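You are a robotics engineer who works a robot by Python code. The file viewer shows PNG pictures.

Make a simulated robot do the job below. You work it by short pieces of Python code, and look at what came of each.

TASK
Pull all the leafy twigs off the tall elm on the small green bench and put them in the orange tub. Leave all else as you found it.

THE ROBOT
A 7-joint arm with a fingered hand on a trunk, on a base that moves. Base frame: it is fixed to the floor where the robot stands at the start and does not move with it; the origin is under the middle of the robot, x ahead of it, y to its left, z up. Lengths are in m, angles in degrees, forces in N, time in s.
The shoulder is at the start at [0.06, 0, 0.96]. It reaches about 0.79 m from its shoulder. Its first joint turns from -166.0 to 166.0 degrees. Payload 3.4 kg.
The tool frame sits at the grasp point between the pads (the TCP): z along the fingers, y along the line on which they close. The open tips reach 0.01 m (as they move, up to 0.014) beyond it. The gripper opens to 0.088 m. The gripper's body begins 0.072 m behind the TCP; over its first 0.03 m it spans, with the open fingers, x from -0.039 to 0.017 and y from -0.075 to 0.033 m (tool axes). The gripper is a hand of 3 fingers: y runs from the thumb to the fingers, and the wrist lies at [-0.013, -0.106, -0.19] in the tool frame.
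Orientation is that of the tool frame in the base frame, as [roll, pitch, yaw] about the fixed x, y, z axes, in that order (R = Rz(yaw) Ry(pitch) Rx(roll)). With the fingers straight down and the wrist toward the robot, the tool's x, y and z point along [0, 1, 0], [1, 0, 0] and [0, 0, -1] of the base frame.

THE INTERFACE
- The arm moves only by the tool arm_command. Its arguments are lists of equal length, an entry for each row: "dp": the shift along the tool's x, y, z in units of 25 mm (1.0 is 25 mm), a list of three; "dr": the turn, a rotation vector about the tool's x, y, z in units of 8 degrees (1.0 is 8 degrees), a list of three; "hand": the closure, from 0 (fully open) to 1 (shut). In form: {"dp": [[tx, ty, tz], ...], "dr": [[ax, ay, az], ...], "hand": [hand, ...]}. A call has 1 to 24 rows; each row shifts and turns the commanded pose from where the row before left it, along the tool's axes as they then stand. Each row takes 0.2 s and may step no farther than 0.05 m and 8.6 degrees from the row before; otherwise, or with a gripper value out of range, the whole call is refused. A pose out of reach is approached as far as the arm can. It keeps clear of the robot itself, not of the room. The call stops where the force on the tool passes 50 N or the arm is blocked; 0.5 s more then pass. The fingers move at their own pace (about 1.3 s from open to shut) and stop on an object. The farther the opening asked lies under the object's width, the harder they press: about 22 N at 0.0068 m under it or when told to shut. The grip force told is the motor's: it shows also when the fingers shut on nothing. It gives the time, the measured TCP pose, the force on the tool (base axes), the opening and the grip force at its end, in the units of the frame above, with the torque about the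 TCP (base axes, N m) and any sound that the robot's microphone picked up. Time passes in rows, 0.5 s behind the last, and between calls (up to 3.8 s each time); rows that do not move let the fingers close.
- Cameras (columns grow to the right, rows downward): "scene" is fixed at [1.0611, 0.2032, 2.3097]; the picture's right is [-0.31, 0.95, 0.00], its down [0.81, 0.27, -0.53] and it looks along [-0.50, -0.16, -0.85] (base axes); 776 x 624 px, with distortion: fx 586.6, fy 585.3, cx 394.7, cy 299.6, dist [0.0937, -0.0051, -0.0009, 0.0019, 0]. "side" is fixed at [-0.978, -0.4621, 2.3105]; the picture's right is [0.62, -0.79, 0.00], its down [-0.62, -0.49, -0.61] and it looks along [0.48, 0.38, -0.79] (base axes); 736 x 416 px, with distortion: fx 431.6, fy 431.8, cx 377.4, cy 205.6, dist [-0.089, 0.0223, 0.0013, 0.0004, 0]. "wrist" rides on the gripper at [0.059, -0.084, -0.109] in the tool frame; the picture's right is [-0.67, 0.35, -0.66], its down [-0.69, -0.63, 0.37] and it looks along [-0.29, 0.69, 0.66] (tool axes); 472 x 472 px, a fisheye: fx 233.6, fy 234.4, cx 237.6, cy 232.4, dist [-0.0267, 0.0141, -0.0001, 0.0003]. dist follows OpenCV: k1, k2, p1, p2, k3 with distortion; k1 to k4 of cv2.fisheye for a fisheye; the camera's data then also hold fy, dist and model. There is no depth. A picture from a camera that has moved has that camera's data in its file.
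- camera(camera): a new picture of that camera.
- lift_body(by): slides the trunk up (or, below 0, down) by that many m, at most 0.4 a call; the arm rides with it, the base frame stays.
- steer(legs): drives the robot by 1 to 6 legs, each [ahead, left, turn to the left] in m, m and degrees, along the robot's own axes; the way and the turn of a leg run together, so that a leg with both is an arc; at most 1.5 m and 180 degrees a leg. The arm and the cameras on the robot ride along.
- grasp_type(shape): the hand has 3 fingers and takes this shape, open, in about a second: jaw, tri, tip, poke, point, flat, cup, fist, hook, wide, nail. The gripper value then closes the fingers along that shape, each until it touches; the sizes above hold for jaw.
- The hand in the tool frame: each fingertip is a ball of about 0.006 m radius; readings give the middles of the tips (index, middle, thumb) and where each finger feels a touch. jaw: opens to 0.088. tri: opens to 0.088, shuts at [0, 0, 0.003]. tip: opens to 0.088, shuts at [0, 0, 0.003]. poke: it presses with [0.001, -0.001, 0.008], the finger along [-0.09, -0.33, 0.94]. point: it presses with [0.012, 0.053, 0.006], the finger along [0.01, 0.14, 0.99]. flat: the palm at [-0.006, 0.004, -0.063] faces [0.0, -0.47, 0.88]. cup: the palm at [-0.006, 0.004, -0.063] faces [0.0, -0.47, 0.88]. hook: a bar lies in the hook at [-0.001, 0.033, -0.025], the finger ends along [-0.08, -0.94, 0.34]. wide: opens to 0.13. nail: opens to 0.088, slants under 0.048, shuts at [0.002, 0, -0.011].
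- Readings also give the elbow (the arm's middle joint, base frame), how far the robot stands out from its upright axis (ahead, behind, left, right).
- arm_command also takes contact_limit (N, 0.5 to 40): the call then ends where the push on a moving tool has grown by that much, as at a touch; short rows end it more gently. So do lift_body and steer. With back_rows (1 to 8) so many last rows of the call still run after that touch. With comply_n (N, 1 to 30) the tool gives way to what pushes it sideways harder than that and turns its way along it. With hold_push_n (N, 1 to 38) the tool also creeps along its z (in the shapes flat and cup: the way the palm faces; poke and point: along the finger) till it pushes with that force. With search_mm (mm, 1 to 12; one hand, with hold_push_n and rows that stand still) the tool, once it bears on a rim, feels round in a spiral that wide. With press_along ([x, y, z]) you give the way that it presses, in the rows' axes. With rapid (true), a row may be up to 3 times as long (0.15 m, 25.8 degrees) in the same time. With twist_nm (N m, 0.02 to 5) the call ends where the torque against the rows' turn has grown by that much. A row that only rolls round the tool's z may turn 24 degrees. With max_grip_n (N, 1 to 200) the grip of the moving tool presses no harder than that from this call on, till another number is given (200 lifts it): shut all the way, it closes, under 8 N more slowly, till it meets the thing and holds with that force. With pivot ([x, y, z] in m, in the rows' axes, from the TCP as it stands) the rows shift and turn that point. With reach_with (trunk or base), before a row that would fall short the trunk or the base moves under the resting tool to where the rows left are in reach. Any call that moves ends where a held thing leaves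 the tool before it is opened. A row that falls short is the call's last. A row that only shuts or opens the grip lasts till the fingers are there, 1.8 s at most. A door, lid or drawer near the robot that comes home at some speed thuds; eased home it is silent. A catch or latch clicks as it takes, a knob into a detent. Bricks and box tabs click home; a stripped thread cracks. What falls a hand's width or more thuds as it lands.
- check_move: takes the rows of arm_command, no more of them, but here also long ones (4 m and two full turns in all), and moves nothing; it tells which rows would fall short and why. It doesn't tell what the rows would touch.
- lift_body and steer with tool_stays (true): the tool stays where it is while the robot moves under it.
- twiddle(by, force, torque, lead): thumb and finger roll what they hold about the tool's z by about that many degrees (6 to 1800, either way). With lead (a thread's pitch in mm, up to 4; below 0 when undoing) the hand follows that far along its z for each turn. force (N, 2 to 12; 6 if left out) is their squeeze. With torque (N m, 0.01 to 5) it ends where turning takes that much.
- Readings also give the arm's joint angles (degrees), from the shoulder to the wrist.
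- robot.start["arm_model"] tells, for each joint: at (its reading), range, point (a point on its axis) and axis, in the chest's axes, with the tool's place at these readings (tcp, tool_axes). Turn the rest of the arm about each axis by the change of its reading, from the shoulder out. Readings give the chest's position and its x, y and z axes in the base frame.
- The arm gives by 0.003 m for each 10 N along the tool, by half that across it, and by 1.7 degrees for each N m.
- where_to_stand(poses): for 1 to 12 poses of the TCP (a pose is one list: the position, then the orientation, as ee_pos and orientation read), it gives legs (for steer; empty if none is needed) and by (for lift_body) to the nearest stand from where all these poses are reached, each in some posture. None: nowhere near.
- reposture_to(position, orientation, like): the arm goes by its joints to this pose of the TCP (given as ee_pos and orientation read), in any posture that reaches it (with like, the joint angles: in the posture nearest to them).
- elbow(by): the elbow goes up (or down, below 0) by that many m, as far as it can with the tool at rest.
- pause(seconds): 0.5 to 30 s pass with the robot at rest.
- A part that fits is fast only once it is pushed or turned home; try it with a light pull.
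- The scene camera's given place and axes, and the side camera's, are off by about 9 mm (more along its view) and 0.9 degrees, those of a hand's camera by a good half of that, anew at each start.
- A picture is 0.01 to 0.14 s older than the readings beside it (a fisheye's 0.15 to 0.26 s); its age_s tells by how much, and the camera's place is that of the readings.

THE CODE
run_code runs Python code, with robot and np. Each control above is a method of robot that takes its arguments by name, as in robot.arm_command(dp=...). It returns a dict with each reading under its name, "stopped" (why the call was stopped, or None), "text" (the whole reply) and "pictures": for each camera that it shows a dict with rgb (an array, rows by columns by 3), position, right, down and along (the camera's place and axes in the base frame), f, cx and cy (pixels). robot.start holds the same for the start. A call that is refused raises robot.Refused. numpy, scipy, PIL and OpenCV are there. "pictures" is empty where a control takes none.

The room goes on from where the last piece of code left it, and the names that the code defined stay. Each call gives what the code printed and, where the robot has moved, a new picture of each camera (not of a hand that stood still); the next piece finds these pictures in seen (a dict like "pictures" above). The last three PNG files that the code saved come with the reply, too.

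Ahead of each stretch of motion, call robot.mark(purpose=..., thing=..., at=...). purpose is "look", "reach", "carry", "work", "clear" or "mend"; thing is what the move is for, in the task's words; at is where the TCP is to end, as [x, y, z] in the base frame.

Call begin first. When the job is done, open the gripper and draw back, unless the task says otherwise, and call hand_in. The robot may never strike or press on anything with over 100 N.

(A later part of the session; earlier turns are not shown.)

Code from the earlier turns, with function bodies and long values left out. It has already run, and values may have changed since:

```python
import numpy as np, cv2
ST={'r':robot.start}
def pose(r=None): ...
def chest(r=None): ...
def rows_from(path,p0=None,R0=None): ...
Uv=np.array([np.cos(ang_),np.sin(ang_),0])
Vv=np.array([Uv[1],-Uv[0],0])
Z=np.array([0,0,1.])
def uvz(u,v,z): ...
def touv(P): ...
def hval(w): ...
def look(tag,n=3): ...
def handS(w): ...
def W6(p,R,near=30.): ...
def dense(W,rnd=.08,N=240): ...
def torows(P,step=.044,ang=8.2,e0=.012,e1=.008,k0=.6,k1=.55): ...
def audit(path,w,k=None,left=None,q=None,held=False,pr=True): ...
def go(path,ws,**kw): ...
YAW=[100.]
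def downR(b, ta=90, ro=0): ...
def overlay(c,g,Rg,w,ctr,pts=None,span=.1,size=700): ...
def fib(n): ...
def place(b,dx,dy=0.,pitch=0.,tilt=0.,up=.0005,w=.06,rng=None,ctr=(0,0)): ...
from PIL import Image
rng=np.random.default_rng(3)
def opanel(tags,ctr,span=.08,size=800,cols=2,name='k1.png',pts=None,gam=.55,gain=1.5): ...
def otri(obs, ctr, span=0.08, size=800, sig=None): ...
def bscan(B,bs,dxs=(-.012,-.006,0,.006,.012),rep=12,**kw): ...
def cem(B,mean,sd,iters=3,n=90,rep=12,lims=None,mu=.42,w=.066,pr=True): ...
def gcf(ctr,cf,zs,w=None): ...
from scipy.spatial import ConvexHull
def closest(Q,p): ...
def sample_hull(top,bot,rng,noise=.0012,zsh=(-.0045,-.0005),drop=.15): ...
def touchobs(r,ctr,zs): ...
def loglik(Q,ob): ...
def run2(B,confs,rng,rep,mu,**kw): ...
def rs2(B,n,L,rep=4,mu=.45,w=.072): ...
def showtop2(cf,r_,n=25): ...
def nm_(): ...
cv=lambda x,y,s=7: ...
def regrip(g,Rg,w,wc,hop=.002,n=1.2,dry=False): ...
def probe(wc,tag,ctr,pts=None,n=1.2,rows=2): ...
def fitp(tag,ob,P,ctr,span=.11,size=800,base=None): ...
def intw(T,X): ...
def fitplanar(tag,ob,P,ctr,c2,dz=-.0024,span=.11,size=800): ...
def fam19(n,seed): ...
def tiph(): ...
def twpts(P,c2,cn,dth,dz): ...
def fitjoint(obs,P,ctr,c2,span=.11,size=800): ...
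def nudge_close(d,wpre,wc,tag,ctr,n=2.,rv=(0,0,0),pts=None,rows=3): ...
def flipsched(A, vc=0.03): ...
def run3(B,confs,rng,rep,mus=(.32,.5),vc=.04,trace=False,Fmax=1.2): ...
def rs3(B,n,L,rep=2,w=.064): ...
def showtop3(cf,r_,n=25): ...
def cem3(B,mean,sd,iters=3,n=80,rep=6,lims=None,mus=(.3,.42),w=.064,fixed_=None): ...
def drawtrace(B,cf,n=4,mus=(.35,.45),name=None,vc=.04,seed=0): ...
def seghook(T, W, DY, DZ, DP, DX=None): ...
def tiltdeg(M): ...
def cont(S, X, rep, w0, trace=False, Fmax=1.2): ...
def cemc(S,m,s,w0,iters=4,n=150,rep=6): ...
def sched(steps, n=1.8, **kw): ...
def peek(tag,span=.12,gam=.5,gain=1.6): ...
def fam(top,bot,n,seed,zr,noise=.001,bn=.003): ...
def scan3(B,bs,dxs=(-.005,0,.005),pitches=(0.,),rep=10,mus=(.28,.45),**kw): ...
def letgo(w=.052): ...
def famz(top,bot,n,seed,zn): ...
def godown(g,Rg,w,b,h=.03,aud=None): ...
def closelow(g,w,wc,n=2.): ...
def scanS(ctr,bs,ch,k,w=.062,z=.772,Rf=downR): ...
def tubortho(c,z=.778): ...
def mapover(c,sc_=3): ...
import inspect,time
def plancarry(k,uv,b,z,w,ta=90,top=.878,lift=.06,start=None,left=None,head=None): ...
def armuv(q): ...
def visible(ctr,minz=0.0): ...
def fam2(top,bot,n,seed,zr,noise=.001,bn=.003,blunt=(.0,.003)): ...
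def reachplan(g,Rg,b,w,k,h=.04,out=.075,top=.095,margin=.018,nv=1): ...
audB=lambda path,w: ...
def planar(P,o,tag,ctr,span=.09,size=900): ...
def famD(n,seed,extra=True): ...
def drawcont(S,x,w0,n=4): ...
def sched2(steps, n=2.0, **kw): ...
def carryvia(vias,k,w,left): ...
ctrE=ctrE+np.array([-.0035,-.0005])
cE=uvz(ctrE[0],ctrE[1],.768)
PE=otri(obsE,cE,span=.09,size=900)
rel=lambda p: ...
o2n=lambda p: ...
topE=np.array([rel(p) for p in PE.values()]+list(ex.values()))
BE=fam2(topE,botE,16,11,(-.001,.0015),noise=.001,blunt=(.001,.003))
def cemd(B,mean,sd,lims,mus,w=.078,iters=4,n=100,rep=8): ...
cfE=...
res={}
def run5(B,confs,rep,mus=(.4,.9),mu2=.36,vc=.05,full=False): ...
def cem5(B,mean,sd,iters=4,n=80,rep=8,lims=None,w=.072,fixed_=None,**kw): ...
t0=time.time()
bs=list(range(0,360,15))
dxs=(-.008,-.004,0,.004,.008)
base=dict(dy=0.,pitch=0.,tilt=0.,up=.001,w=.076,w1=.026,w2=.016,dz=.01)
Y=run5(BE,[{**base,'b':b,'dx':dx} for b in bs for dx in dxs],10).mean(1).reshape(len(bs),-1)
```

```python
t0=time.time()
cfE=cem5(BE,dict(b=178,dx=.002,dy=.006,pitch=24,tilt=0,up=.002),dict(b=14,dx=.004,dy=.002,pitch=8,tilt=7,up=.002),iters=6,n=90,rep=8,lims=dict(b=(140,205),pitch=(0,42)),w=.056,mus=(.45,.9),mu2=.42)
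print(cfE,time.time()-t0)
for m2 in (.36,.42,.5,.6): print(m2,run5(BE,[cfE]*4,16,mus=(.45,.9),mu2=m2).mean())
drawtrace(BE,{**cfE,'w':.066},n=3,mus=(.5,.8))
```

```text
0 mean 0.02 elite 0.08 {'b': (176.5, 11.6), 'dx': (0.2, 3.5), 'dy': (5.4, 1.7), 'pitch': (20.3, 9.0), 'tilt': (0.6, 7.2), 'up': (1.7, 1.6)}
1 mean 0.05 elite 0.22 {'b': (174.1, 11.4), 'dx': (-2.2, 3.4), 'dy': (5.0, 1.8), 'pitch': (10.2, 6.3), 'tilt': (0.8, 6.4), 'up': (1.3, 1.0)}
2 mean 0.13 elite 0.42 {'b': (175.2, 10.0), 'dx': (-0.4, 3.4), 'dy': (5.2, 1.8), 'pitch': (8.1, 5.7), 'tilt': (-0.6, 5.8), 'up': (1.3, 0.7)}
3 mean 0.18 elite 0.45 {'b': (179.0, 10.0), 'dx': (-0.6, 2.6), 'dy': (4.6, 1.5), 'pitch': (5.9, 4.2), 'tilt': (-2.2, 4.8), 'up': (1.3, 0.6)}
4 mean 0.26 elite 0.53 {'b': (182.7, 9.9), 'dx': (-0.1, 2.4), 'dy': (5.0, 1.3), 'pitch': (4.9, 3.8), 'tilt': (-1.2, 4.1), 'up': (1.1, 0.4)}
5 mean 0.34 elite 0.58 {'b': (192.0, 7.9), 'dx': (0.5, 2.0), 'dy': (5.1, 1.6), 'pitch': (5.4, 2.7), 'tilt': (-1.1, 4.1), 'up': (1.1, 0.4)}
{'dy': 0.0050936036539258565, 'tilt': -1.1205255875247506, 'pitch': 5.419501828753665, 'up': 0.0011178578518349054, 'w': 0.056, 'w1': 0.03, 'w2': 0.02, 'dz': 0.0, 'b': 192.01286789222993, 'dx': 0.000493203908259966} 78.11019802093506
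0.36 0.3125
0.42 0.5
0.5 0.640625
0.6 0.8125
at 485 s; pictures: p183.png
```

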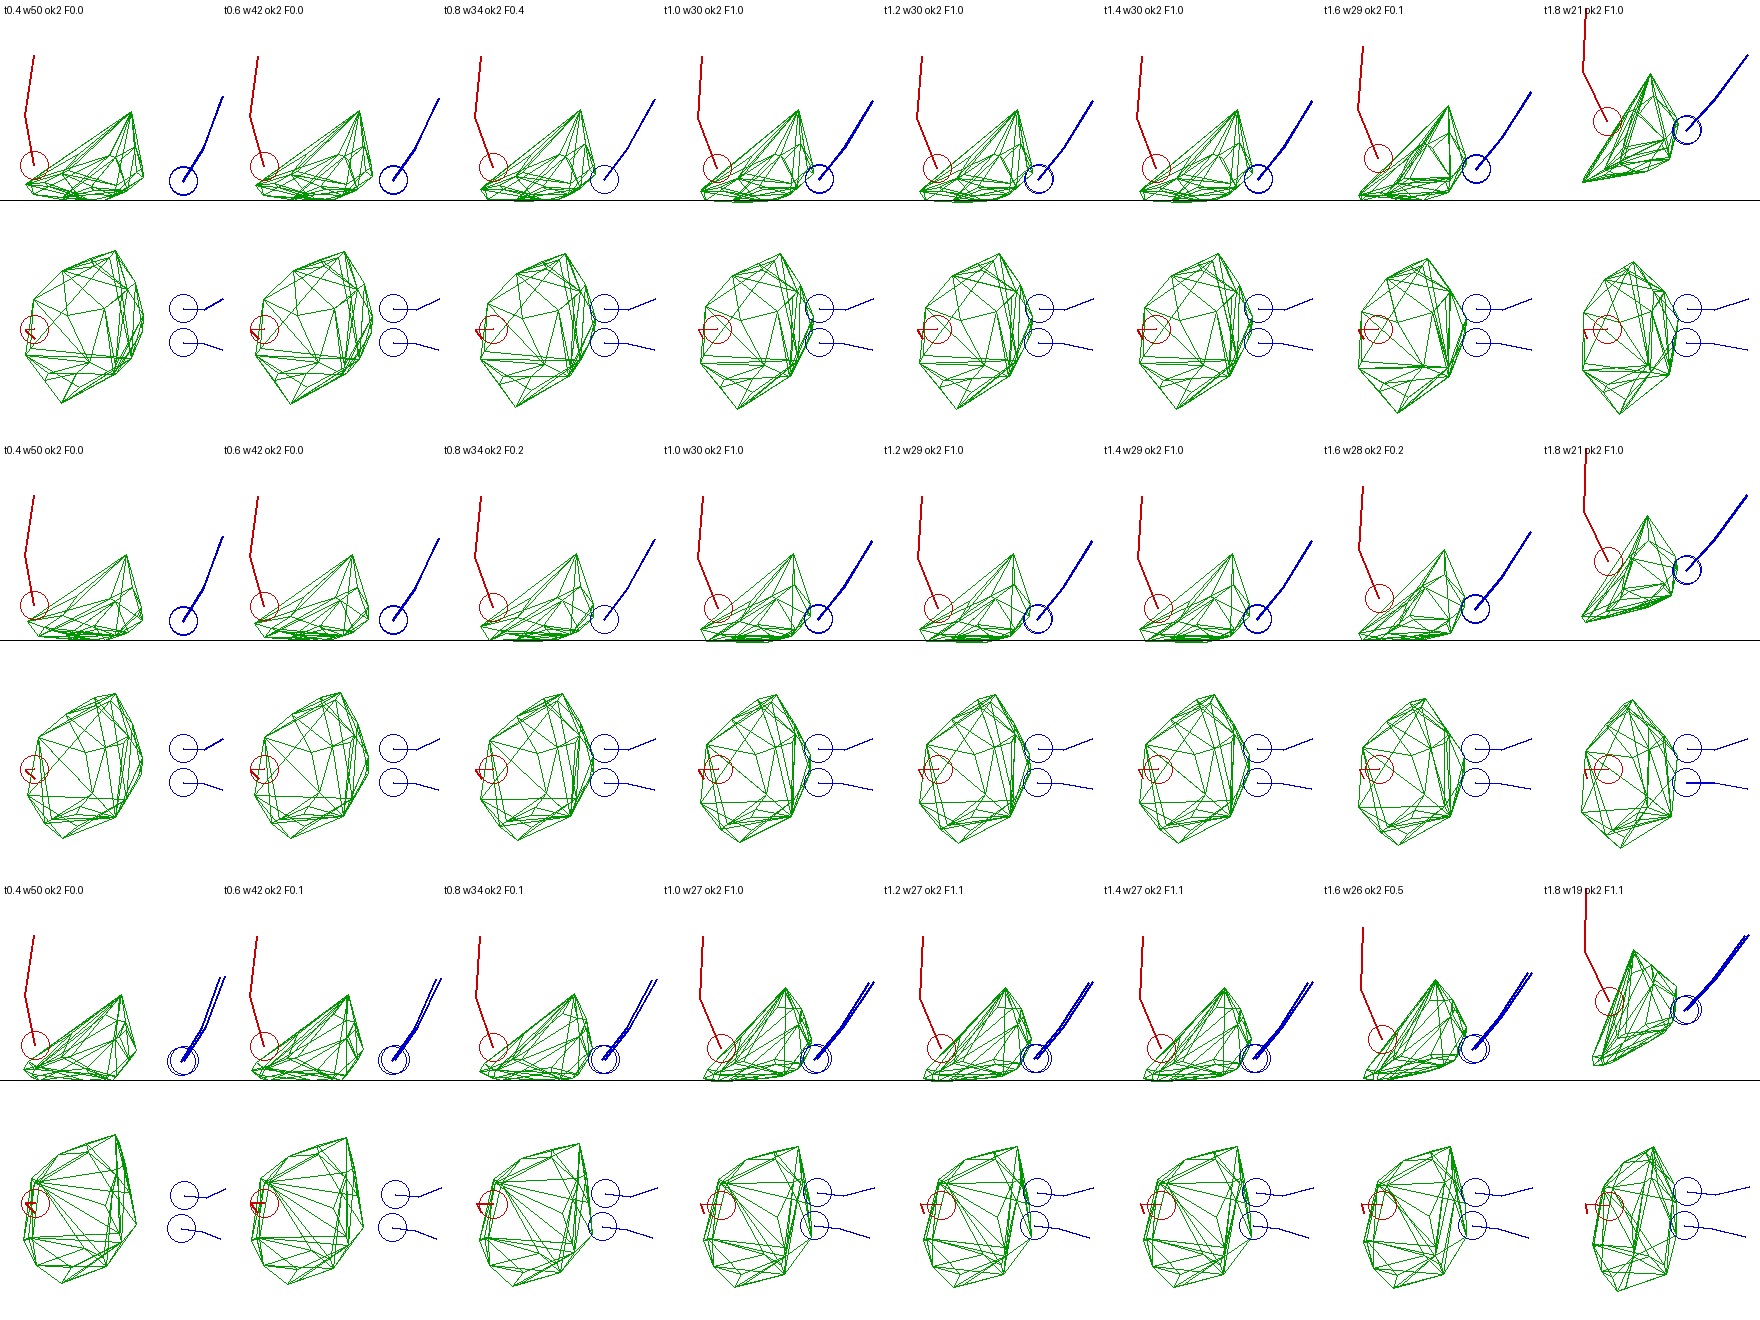

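```python
bs=[150,165,180,195,210]
for p_,w_,dy_ in ((10,.046,.001),(17,.042,.003),(24,.038,.006),(31,.036,.008)):
    base=dict(dy=dy_,pitch=p_,tilt=0.,up=.001,w=w_,w1=.03,w2=.02,dz=0.)
    cfs=[{**base,'b':b,'dx':dx} for b in bs for dx in (-.008,-.004,0,.004,.008)]
    Y=run5(BE,cfs,10,mus=(.45,.9),mu2=.5).mean(1).reshape(len(bs),-1); print(p_,[(b,y.round(1).tolist()) for b,y in zip(bs,Y)])
drawtrace(BE,dict(b=180,dx=0,dy=.006,pitch=24,up=.001,w=.045,w1=.03,w2=.02,dz=0.),n=3,mus=(.5,.8),vc=.02)
```

```text
10 [(150, [0.0, 0.6, 0.4, 0.2, 0.1]), (165, [0.2, 0.6, 0.2, 0.5, 0.2]), (180, [0.2, 0.6, 0.7, 0.6, 0.4]), (195, [0.0, 0.5, 0.5, 0.8, 0.8]), (210, [0.0, 0.1, 0.8, 0.6, 0.6])]
17 [(150, [0.5, 0.2, 0.3, 0.1, 0.1]), (165, [0.6, 0.7, 0.1, 0.1, 0.2]), (180, [0.5, 0.4, 0.6, 0.4, 0.2]), (195, [0.3, 0.7, 0.5, 0.3, 0.5]), (210, [0.1, 0.5, 0.5, 0.5, 0.3])]
24 [(150, [0.5, 0.1, 0.0, 0.1, 0.0]), (165, [0.4, 0.5, 0.1, 0.3, 0.0]), (180, [0.6, 0.3, 0.3, 0.2, 0.3]), (195, [0.1, 0.4, 0.5, 0.1, 0.1]), (210, [0.0, 0.2, 0.4, 0.4, 0.1])]
31 [(150, [0.1, 0.1, 0.0, 0.0, 0.0]), (165, [0.1, 0.0, 0.0, 0.0, 0.0]), (180, [0.3, 0.2, 0.1, 0.2, 0.1]), (195, [0.0, 0.0, 0.1, 0.1, 0.1]), (210, [0.0, 0.0, 0.2, 0.1, 0.1])]
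at 485 s; pictures: p184.png
```

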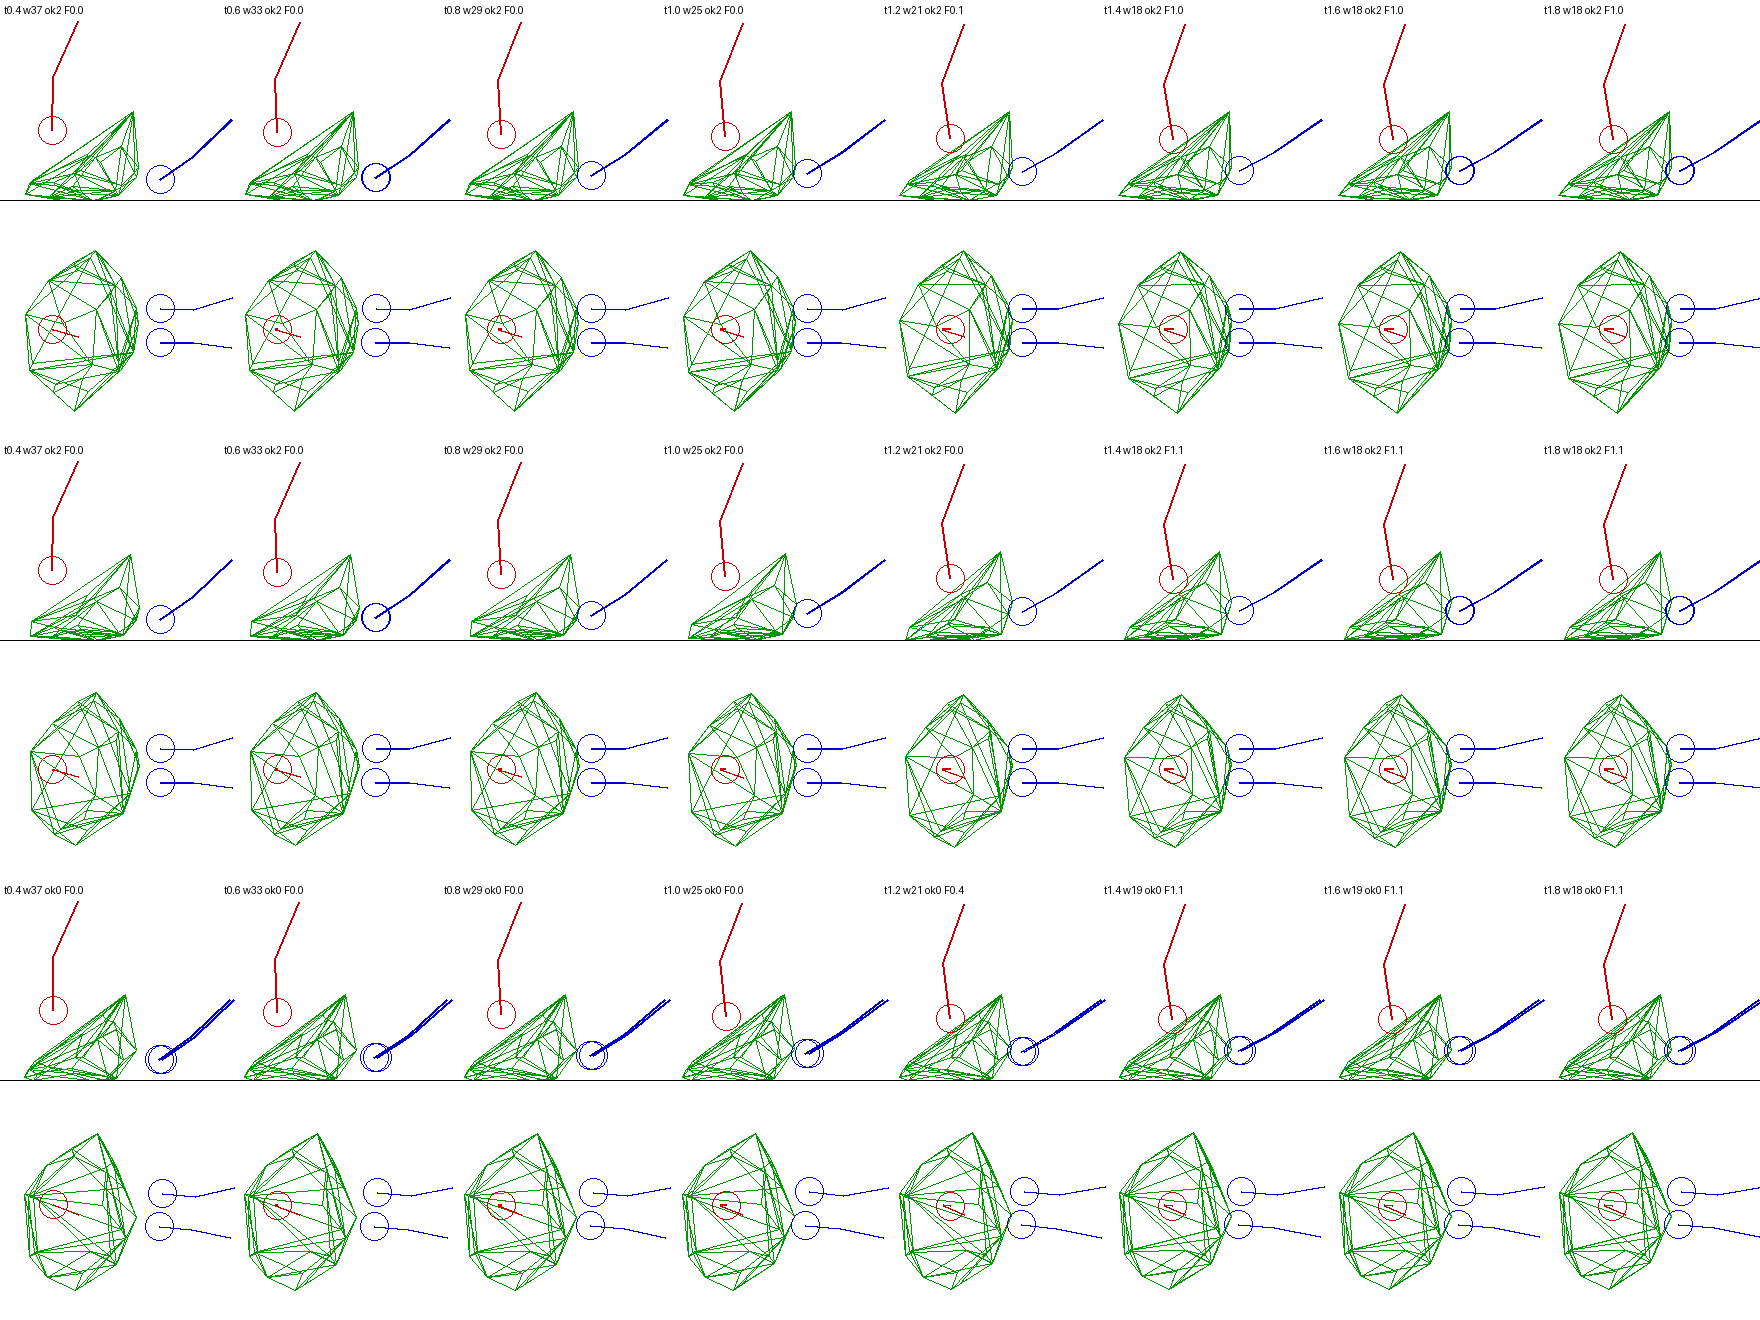

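```python
def lev(b,dx,p_,tilt=0.,w_=None,up=.001):
    w_=w_ or .05-.0004*p_; w2=.022
    return dict(b=b,dx=dx,dy=.0002*p_,pitch=p_,tilt=tilt,up=up,w=w_,w1=w_,w2=w2,dz=-.5*(w_-w2)*np.sin(np.radians(p_)))
bs=[150,165,180,195,210]
for p_ in (10,16,22,28):
    cfs=[lev(b,dx,p_) for b in bs for dx in (-.008,-.004,0,.004,.008)]
    Y=run5(BE,cfs,12,mus=(.45,.9),mu2=.45).mean(1).reshape(len(bs),-1); print(p_,[(b,y.round(1).tolist()) for b,y in zip(bs,Y)])
ch=chest()
for ta in (74,68):
    print('ta',ta); scanS(ctrE+[.004,0],[150,165,180,195],ch,6,w=.042,z=.779,Rf=lambda b:downR(b,ta))
```

```text
10 [(150, [0.0, 0.2, 0.1, 0.1, 0.2]), (165, [0.2, 0.2, 0.2, 0.3, 0.2]), (180, [0.0, 0.5, 0.5, 0.3, 0.4]), (195, [0.2, 0.5, 0.5, 0.8, 0.8]), (210, [0.0, 0.4, 0.8, 0.8, 0.7])]
16 [(150, [0.2, 0.3, 0.2, 0.2, 0.0]), (165, [0.2, 0.3, 0.5, 0.2, 0.2]), (180, [0.2, 0.7, 0.5, 0.6, 0.4]), (195, [0.1, 0.5, 0.8, 0.8, 0.8]), (210, [0.2, 0.2, 0.7, 0.7, 0.6])]
22 [(150, [0.4, 0.6, 0.0, 0.2, 0.1]), (165, [0.6, 0.6, 0.5, 0.2, 0.1]), (180, [0.7, 0.6, 0.5, 0.6, 0.3]), (195, [0.4, 0.5, 0.6, 0.3, 0.4]), (210, [0.2, 0.3, 0.4, 0.4, 0.2])]
28 [(150, [0.8, 0.4, 0.1, 0.1, 0.0]), (165, [0.9, 0.7, 0.5, 0.5, 0.4]), (180, [0.8, 0.7, 0.4, 0.4, 0.5]), (195, [0.5, 0.7, 0.5, 0.3, 0.4]), (210, [0.2, 0.3, 0.5, 0.5, 0.3])]
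ta 74
  b 150 hand: wood 80 side 10 arm (30, 22, [-13, 60, -26, 48, 10, 93, 144])
  b 165 hand: wood 82 side 8 arm (30, 16, [-15, 66, -40, 43, 27, 99, 154])
  b 180 hand: wood 82 side 7 arm (30, 8, [-17, 72, -59, 38, 49, 106, 164])
  b 195 hand: wood 85 side 8 arm (-10, 13, [14, 68, 38, 36, -27, 102, -158])
ta 68
  b 150 hand: wood 74 side 12 arm (30, 30, [-19, 56, -38, 59, 22, 85, 138])
  b 165 hand: wood 74 side 10 arm (30, 22, [-25, 64, -57, 56, 42, 93, 145])
  b 180 hand: wood 76 side 9 arm (30, 13, [-24, 67, -61, 54, 49, 96, 159])
  b 195 hand: wood 81 side 10 arm (30, 0, [-24, 70, -67, 53, 59, 100, 172])
at 485 s; pictures: none, as the robot has not moved
```

```python
m=np.array([168,-.006,27,0.]); s=np.array([9,.003,5,8.])
for it in range(5):
    X=m+rng.normal(size=(90,4))*s; X[:,0]=np.clip(X[:,0],135,181); X[:,2]=np.clip(X[:,2],8,36)
    y=run5(BE,[lev(*x) for x in X],10,mus=(.45,.9),mu2=.42).mean(1); el=np.argsort(-y-rng.random(90)*1e-3)[:16]; m=X[el].mean(0); s=.4*s+.6*X[el].std(0); print(it,'%.2f %.2f'%(y.mean(),y[el].mean()),(m*[1,1e3,1,1]).round(1),(s*[1,1e3,1,1]).round(1))
cfE=lev(*m); print(cfE)
for m2 in (.33,.42,.5,.6): print(m2,run5(BE,[cfE]*4,16,mus=(.45,.9),mu2=m2).mean())
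drawtrace(BE,cfE,n=3,mus=(.5,.8),vc=.015)
```

```text
0 0.51 0.77 [171.7  -5.9  25.7  -3.4] [8.4 2.3 3.9 7.6]
1 0.54 0.79 [173.6  -6.3  26.   -3.5] [7.6 1.7 2.8 5.9]
2 0.64 0.84 [174.8  -6.8  26.   -5.4] [6.3 1.7 2.2 4.8]
3 0.66 0.85 [177.4  -6.9  26.5  -4.5] [4.9 1.4 1.9 4.3]
4 0.66 0.83 [176.2  -7.3  26.5  -4.3] [4.9 1.1 1.9 4.4]
{'b': np.float64(176.24729681543857), 'dx': np.float64(-0.0072505815863967895), 'dy': np.float64(0.005308996066862078), 'pitch': np.float64(26.54498033431039), 'tilt': np.float64(-4.314787553247555), 'up': 0.001, 'w': np.float64(0.039382007866275846), 'w1': np.float64(0.039382007866275846), 'w2': 0.022, 'dz': np.float64(-0.003884011814600558)}
0.33 0.59375
0.42 0.71875
0.5 0.828125
0.6 0.921875
at 485 s; pictures: p185.png
```

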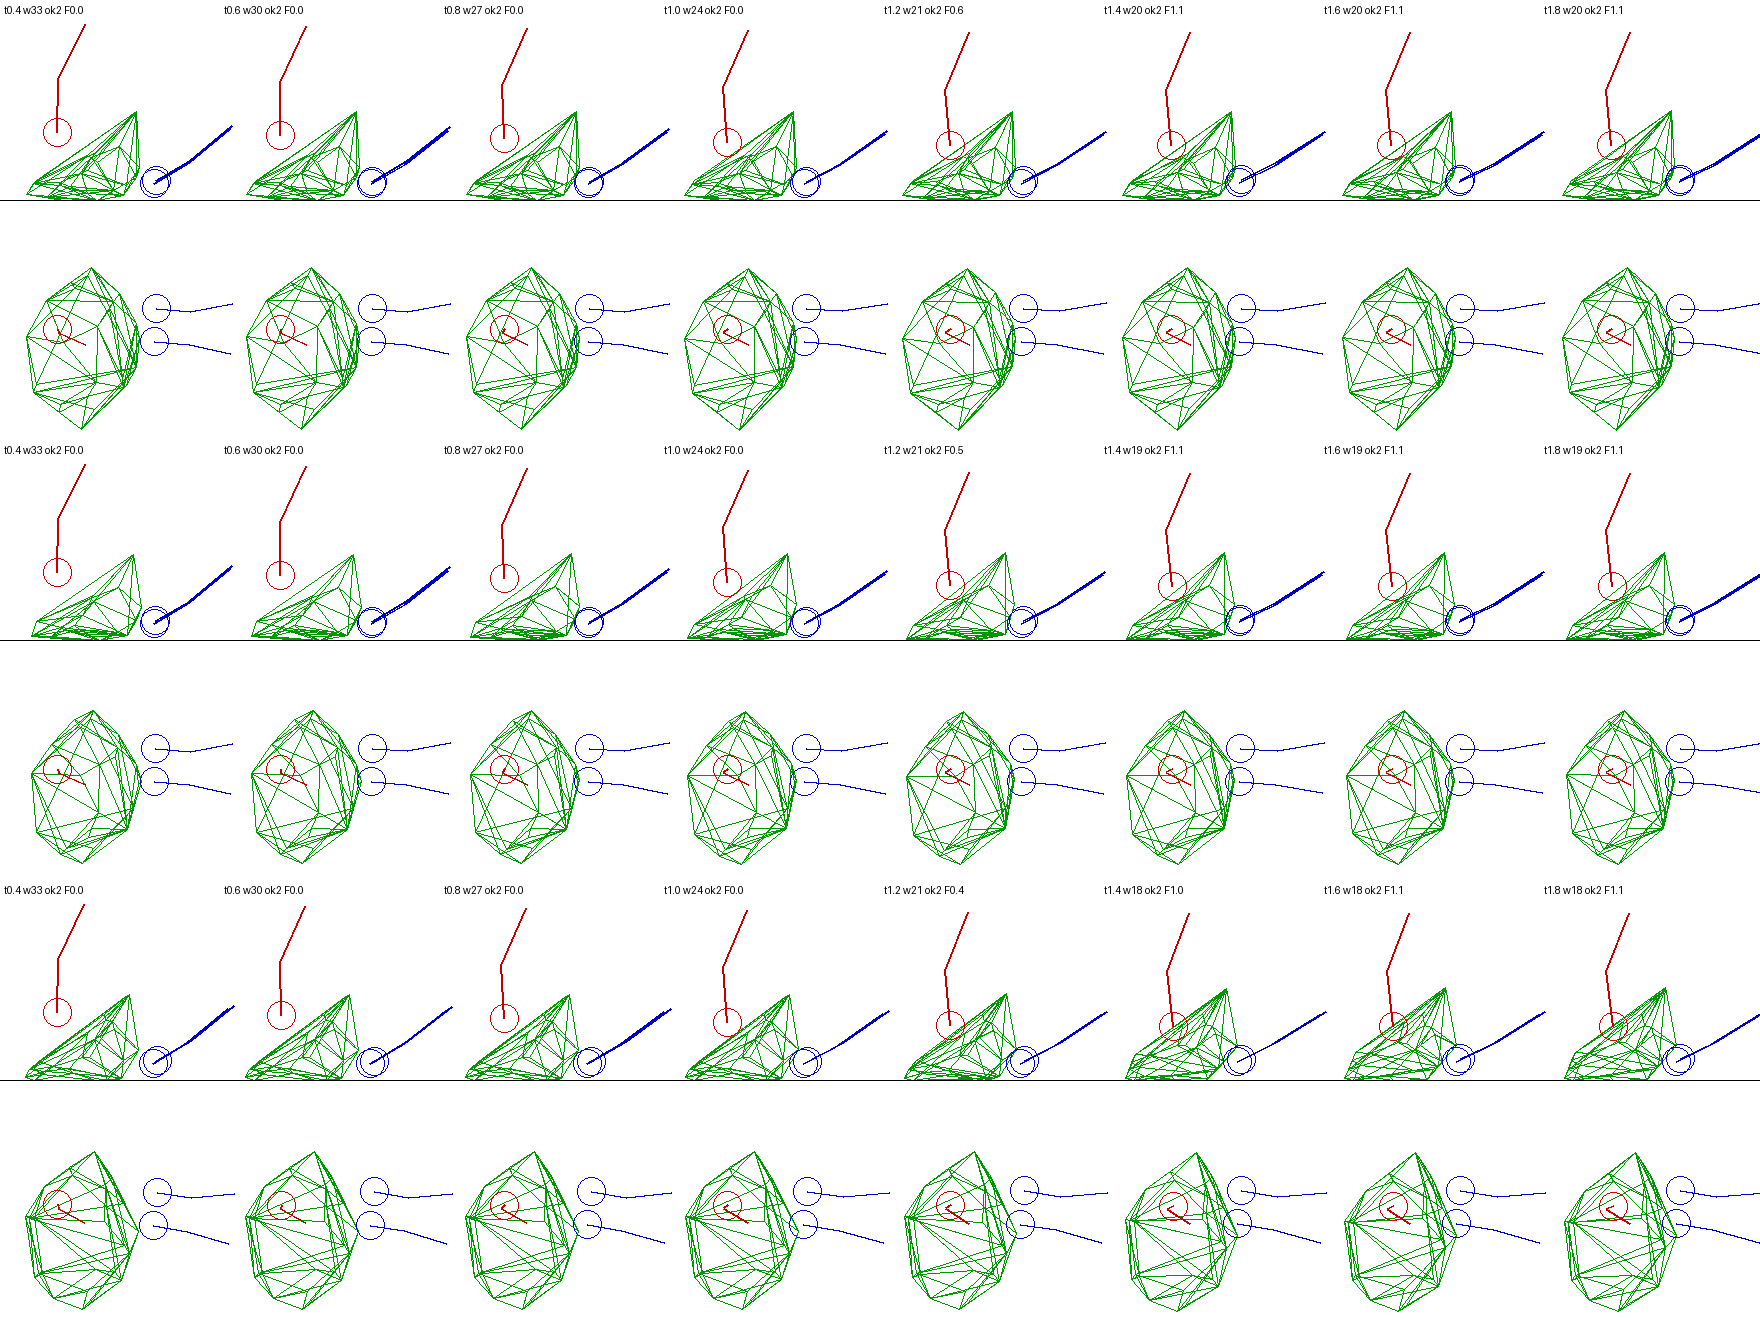

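```python
cfE_=dict(b=176,dx=-.0062,dy=.006,pitch=25.,tilt=0.,up=.0012,w=.043)
gE,RE=gcf(ctrE,cfE_,.761); print(touv(gE))
t,R=pose(); wg=W6(gE,RE,32.9-176); w0=W6(t,R,YAW[0]); print(w0[3:],wg[3:])
path=torows(dense([w0,wg+np.r_[0,0,.045,0,0,0],wg+np.r_[0,0,.002,0,0,0]],rnd=.006),step=.014,e0=.008,e1=.004,ang=8.)
ws=list(np.maximum(.043,.074-.004*np.arange(len(path))))
o=audit(path,ws,6,left=[16]); print(o[0].T.round(3)); print(armuv(o[3]))
TW=np.array([uvz(ctrE[0]+p[0],ctrE[1]+p[1],.761+p[2]) for p in topE]); Hq=ConvexHull(TW).equations
for (p,R_),w_ in zip(path,ws):
    H,nf=handS(w_); P=H[:,:3]@R_.T+p; d=(P@Hq[:,:3].T+Hq[:,3]).max(1)-H[:,3]; print(touv(p).round(4),round(w_,3),'twig gap %.1f'%(d.min()*1000))
dp,dr=rows_from(path); cm=robot.check_move(dp=dp,dr=dr,hand=[hval(x) for x in ws]); print(cm['text'][:300])
```

```text
[0.0406 0.2873 0.7831]
[-64.0659  33.0897  16.3326] [-143.0998    7.2072   -9.5952]
rows 15 clear wood/leaf/room [0.071 0.081 0.003] at [ 9  5 14] ikerr 0.0001 jump 7 margin 15 [-32.  71. -75.  61.  60.  97. 150.]
[[0.1   0.097 0.091 0.085 0.081 0.077 0.074 0.072 0.071 0.071 0.073 0.077 0.081 0.085 0.086]
 [0.096 0.09  0.085 0.082 0.081 0.081 0.082 0.083 0.083 0.083 0.085 0.086 0.086 0.087 0.087]
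 [0.023 0.022 0.023 0.023 0.025 0.026 0.027 0.029 0.03  0.031 0.027 0.016 0.009 0.007 0.003]]
[[0.548 0.306 0.777]
 [0.548 0.306 0.931]
 [0.485 0.345 0.956]
 [0.319 0.41  1.007]
 [0.215 0.394 1.015]
 [0.026 0.301 1.002]
 [0.04  0.3   0.933]]
[0.0347 0.2843 0.8167] 0.074 twig gap 22.2
[0.0353 0.2846 0.8178] 0.07 twig gap 17.6
[0.0359 0.2849 0.819 ] 0.066 twig gap 13.8
[0.0365 0.2852 0.8201] 0.062 twig gap 11.1
[0.037  0.2855 0.8212] 0.058 twig gap 9.0
[0.0376 0.2858 0.8223] 0.054 twig gap 9.1
[0.0382 0.2861 0.8234] 0.05 twig gap 6.2
[0.0388 0.2864 0.8246] 0.046 twig gap 5.8
[0.0394 0.2867 0.8257] 0.043 twig gap 8.1
[0.04   0.287  0.8268] 0.043 twig gap 11.0
[0.0405 0.2872 0.8228] 0.043 twig gap 12.6
[0.0406 0.2873 0.8096] 0.043 twig gap 10.1
[0.0406 0.2873 0.7974] 0.043 twig gap 7.4
[0.0406 0.2873 0.7897] 0.043 twig gap 6.3
[0.0406 0.2873 0.7851] 0.043 twig gap 6.8
every row is in reach
fingertips at the last pose, as now bent (base frame): [[0.841, -0.467, 0.764], [0.85, -0.477, 0.765], [0.782, -0.517, 0.801]]
at 485 s; pictures: scene, wrist, side
```

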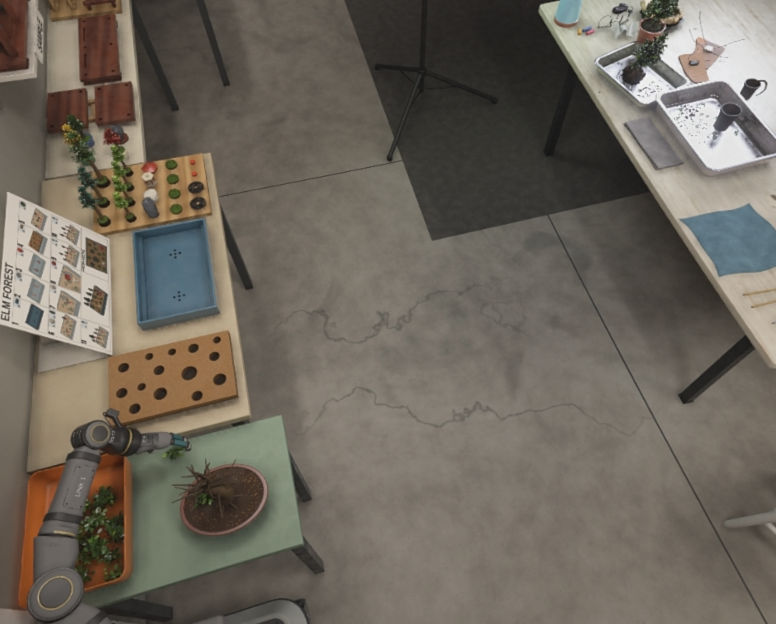

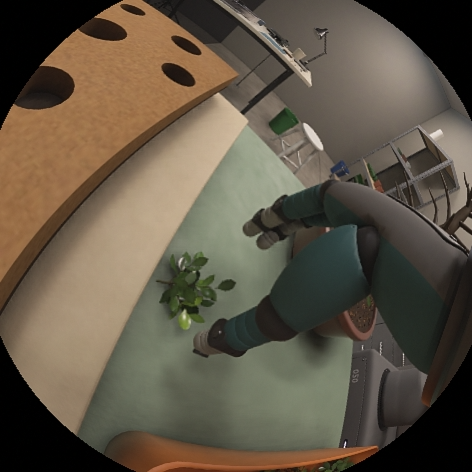

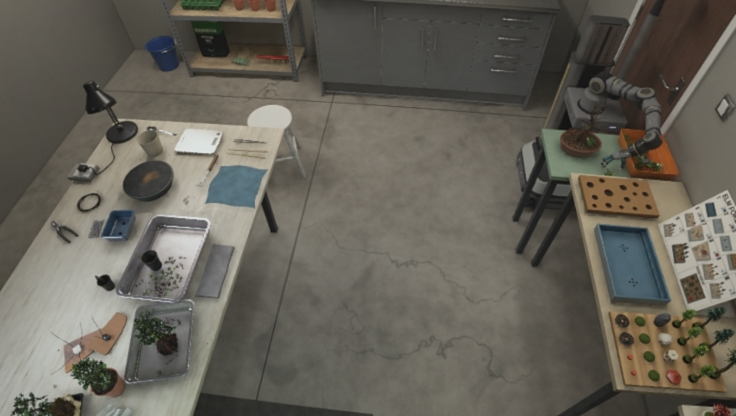

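```python
robot.mark(purpose='mend',thing='fallen leafy twig',at=gE.tolist())
r=go(path,ws,contact_limit=3.,max_grip_n=20); YAW[0]=wg[3]; print(tiph(),r.get('touch'))
c=look('cE3',3)
im,v=overlay(c,*pose(),r['grip_width'],cE,list(TW),span=.11,size=800); Image.fromarray(im).save(nm_())
opanel(['cE2','cE3'],cE,span=.09,size=900,cols=2,name=nm_(),gam=.7,gain=1.25,pts=PE)
```

```text
go: t 489.6 None err mm [-0.6  2.7  0.1] deg 0.2 w 0.0432 grip 0.1 q [-32.  70. -74.  61.  59.  96. 150.] [] {}
[770.6 770.8 795.3] None
at 490 s; pictures: scene, wrist, side, p186.png, p187.png
```

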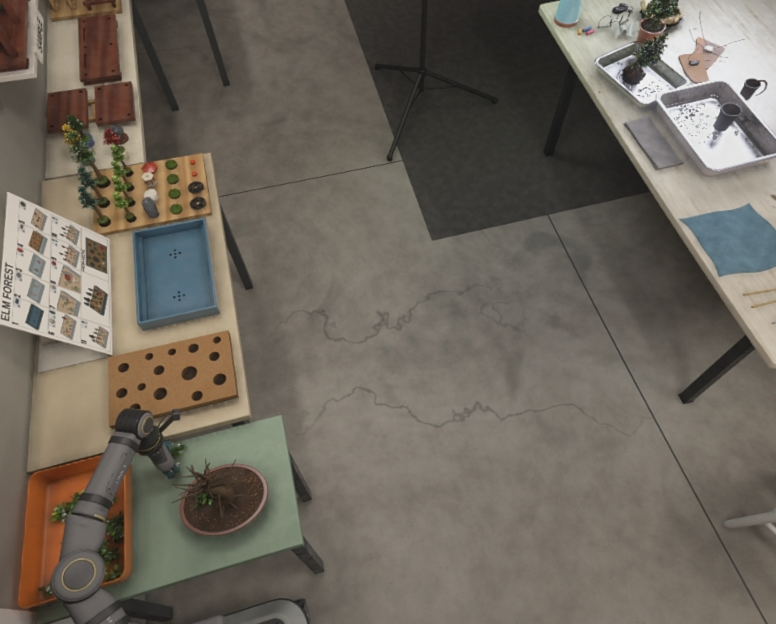

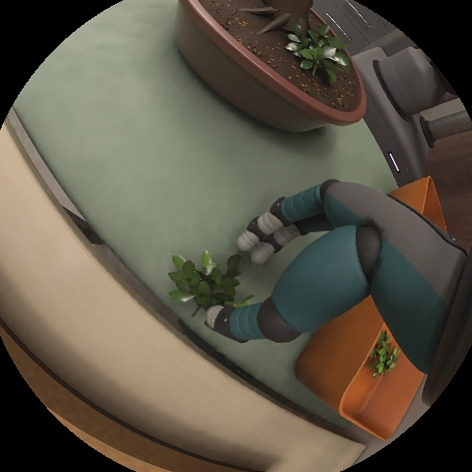

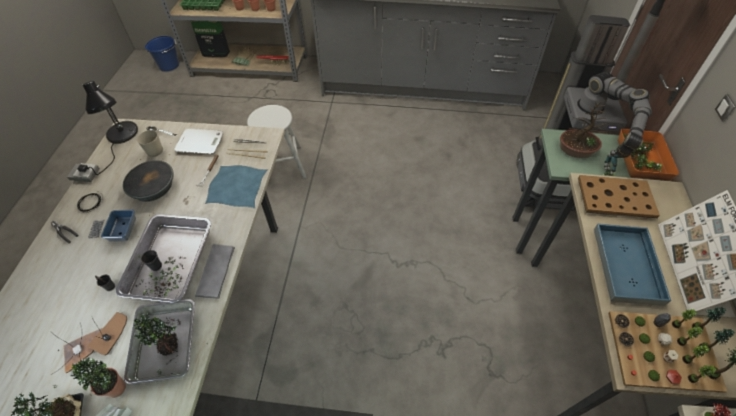

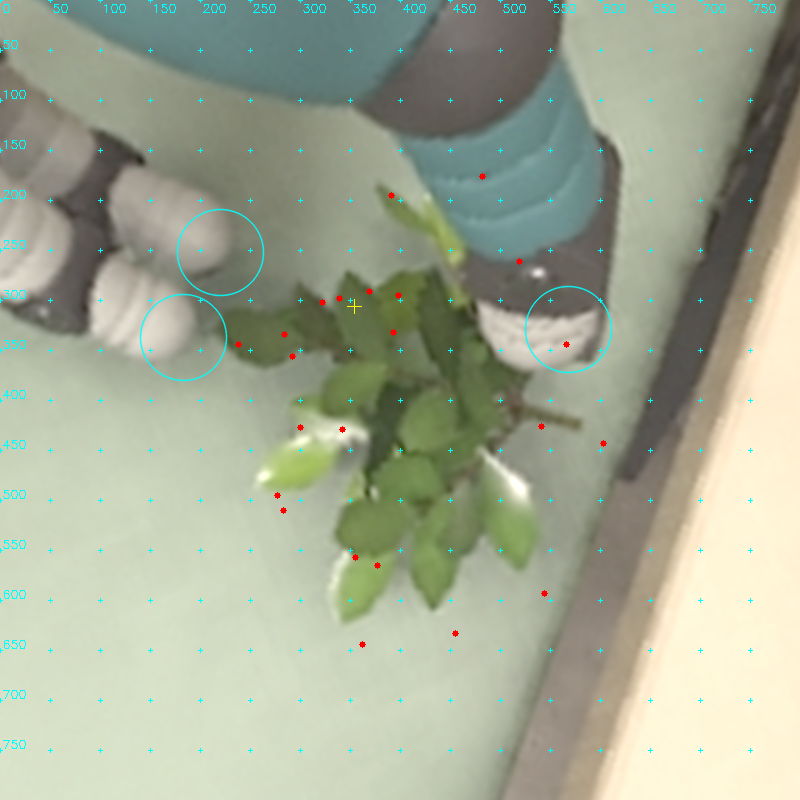

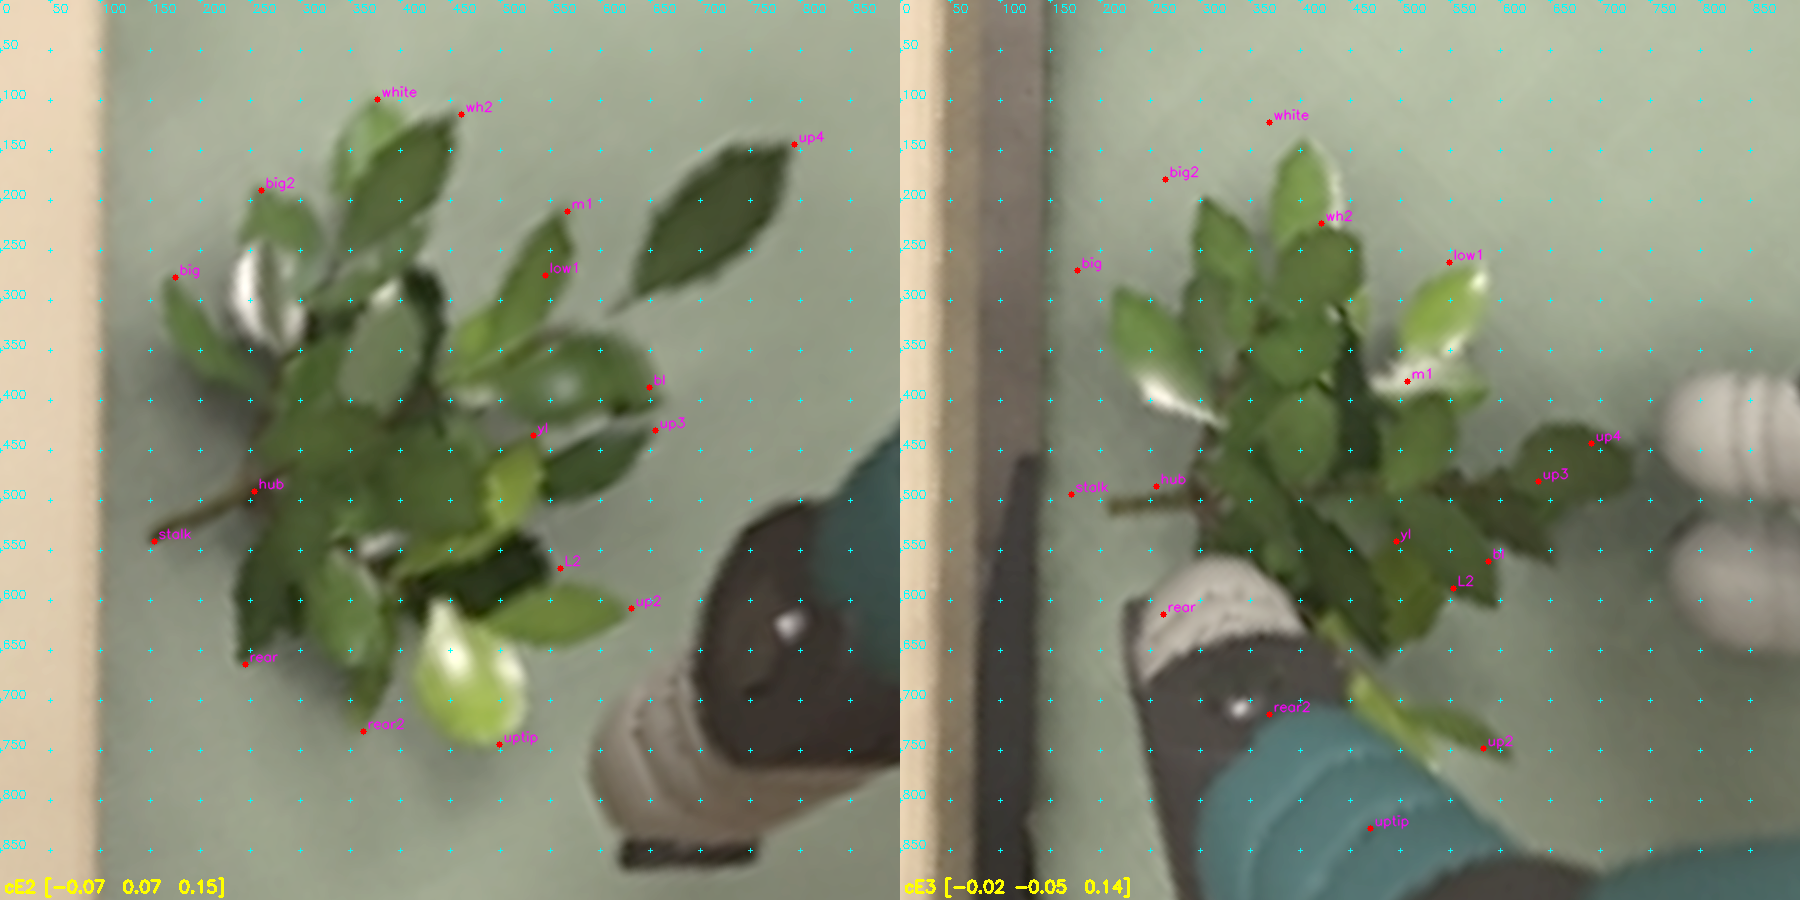

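```python
print(ST['r']['fingertips'])
t,R=pose(); y=R[:,1]*[1,1,0]; y/=np.linalg.norm(y); x=np.cross(y,-Z); d=gE+Uv*.002+Vv*.001-t; dx,dy=d@x,d@y; print(dx,dy)
r=sched2([(dx,dy,-.002,0,.039),(dx,dy,-.003,0,.035),(dx,dy,-.004,0,.031),(dx,dy,-.005,0,.027),(dx,dy,-.006,0,.023),(dx,dy,-.0066,0,.019),(dx,dy,-.0066,0,.012)],n=2.)
c=look('cE4',2)
im,v=overlay(c,*pose(),r['grip_width'],cE,list(TW),span=.11,size=800); Image.fromarray(im).save(nm_())
```

```text
[[0.0046, 0.0264, 0.0038], [-0.0094, 0.0284, 0.0026], [-0.0001, -0.0277, 0.0018]]
-0.0036763017695198717 0.0007241964217798458
w 0.0202 grip 1.8 F None z 0.7795
   index None
   middle None
   thumb {'p': [0.4, -12.1, 5.1], 'lat': 4, 'down': 51}
[[0.005, 0.0147, 0.0031], [-0.0092, 0.0168, 0.0035], [0.0002, -0.0144, 0.0022]] 493.1 None tips [770.5 769.2 783.6]
at 493 s; pictures: scene, wrist, side, p188.png
```

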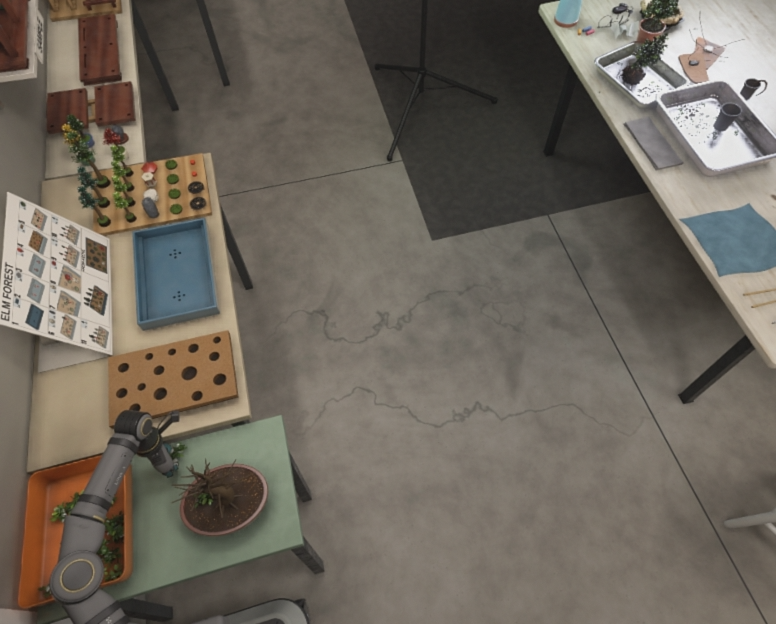

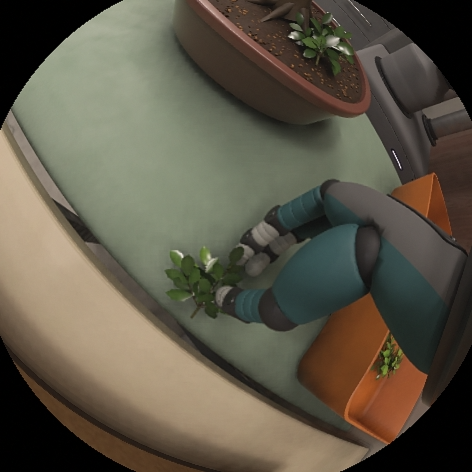

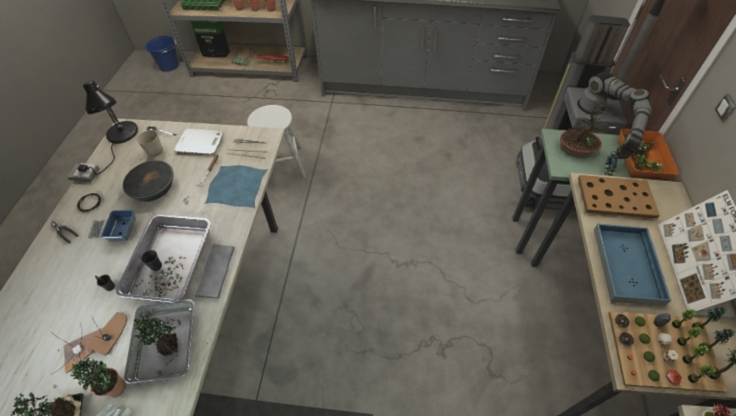

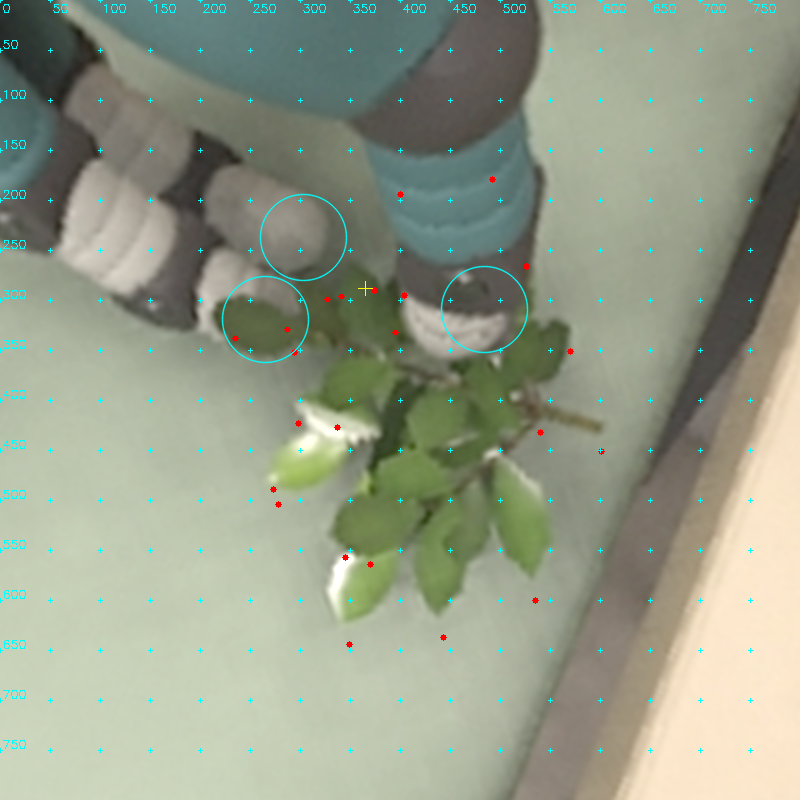

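```python
r=sched2([(0,0,0,0,.008),(0,0,0,0,.008)],n=2.2); print(r.get('mean force'))
c=look('cE5',2)
im,v=overlay(c,*pose(),r['grip_width'],cE,list(TW),span=.11,size=800); Image.fromarray(im).save(nm_())
```

```text
w 0.0201 grip 2.1 F [-0.49, -0.37, 1.2] z 0.7795
   index None
   middle None
   thumb {'p': [1.0, -11.1, 5.6], 'lat': 13, 'down': 45}
[[0.005, 0.0147, 0.0031], [-0.0092, 0.0168, 0.0035], [0.0002, -0.0144, 0.0022]] 493.7 None tips [770.5 769.2 783.6]
[-0.49, -0.37, 1.2]
at 494 s; pictures: scene, wrist, side, p189.png
```

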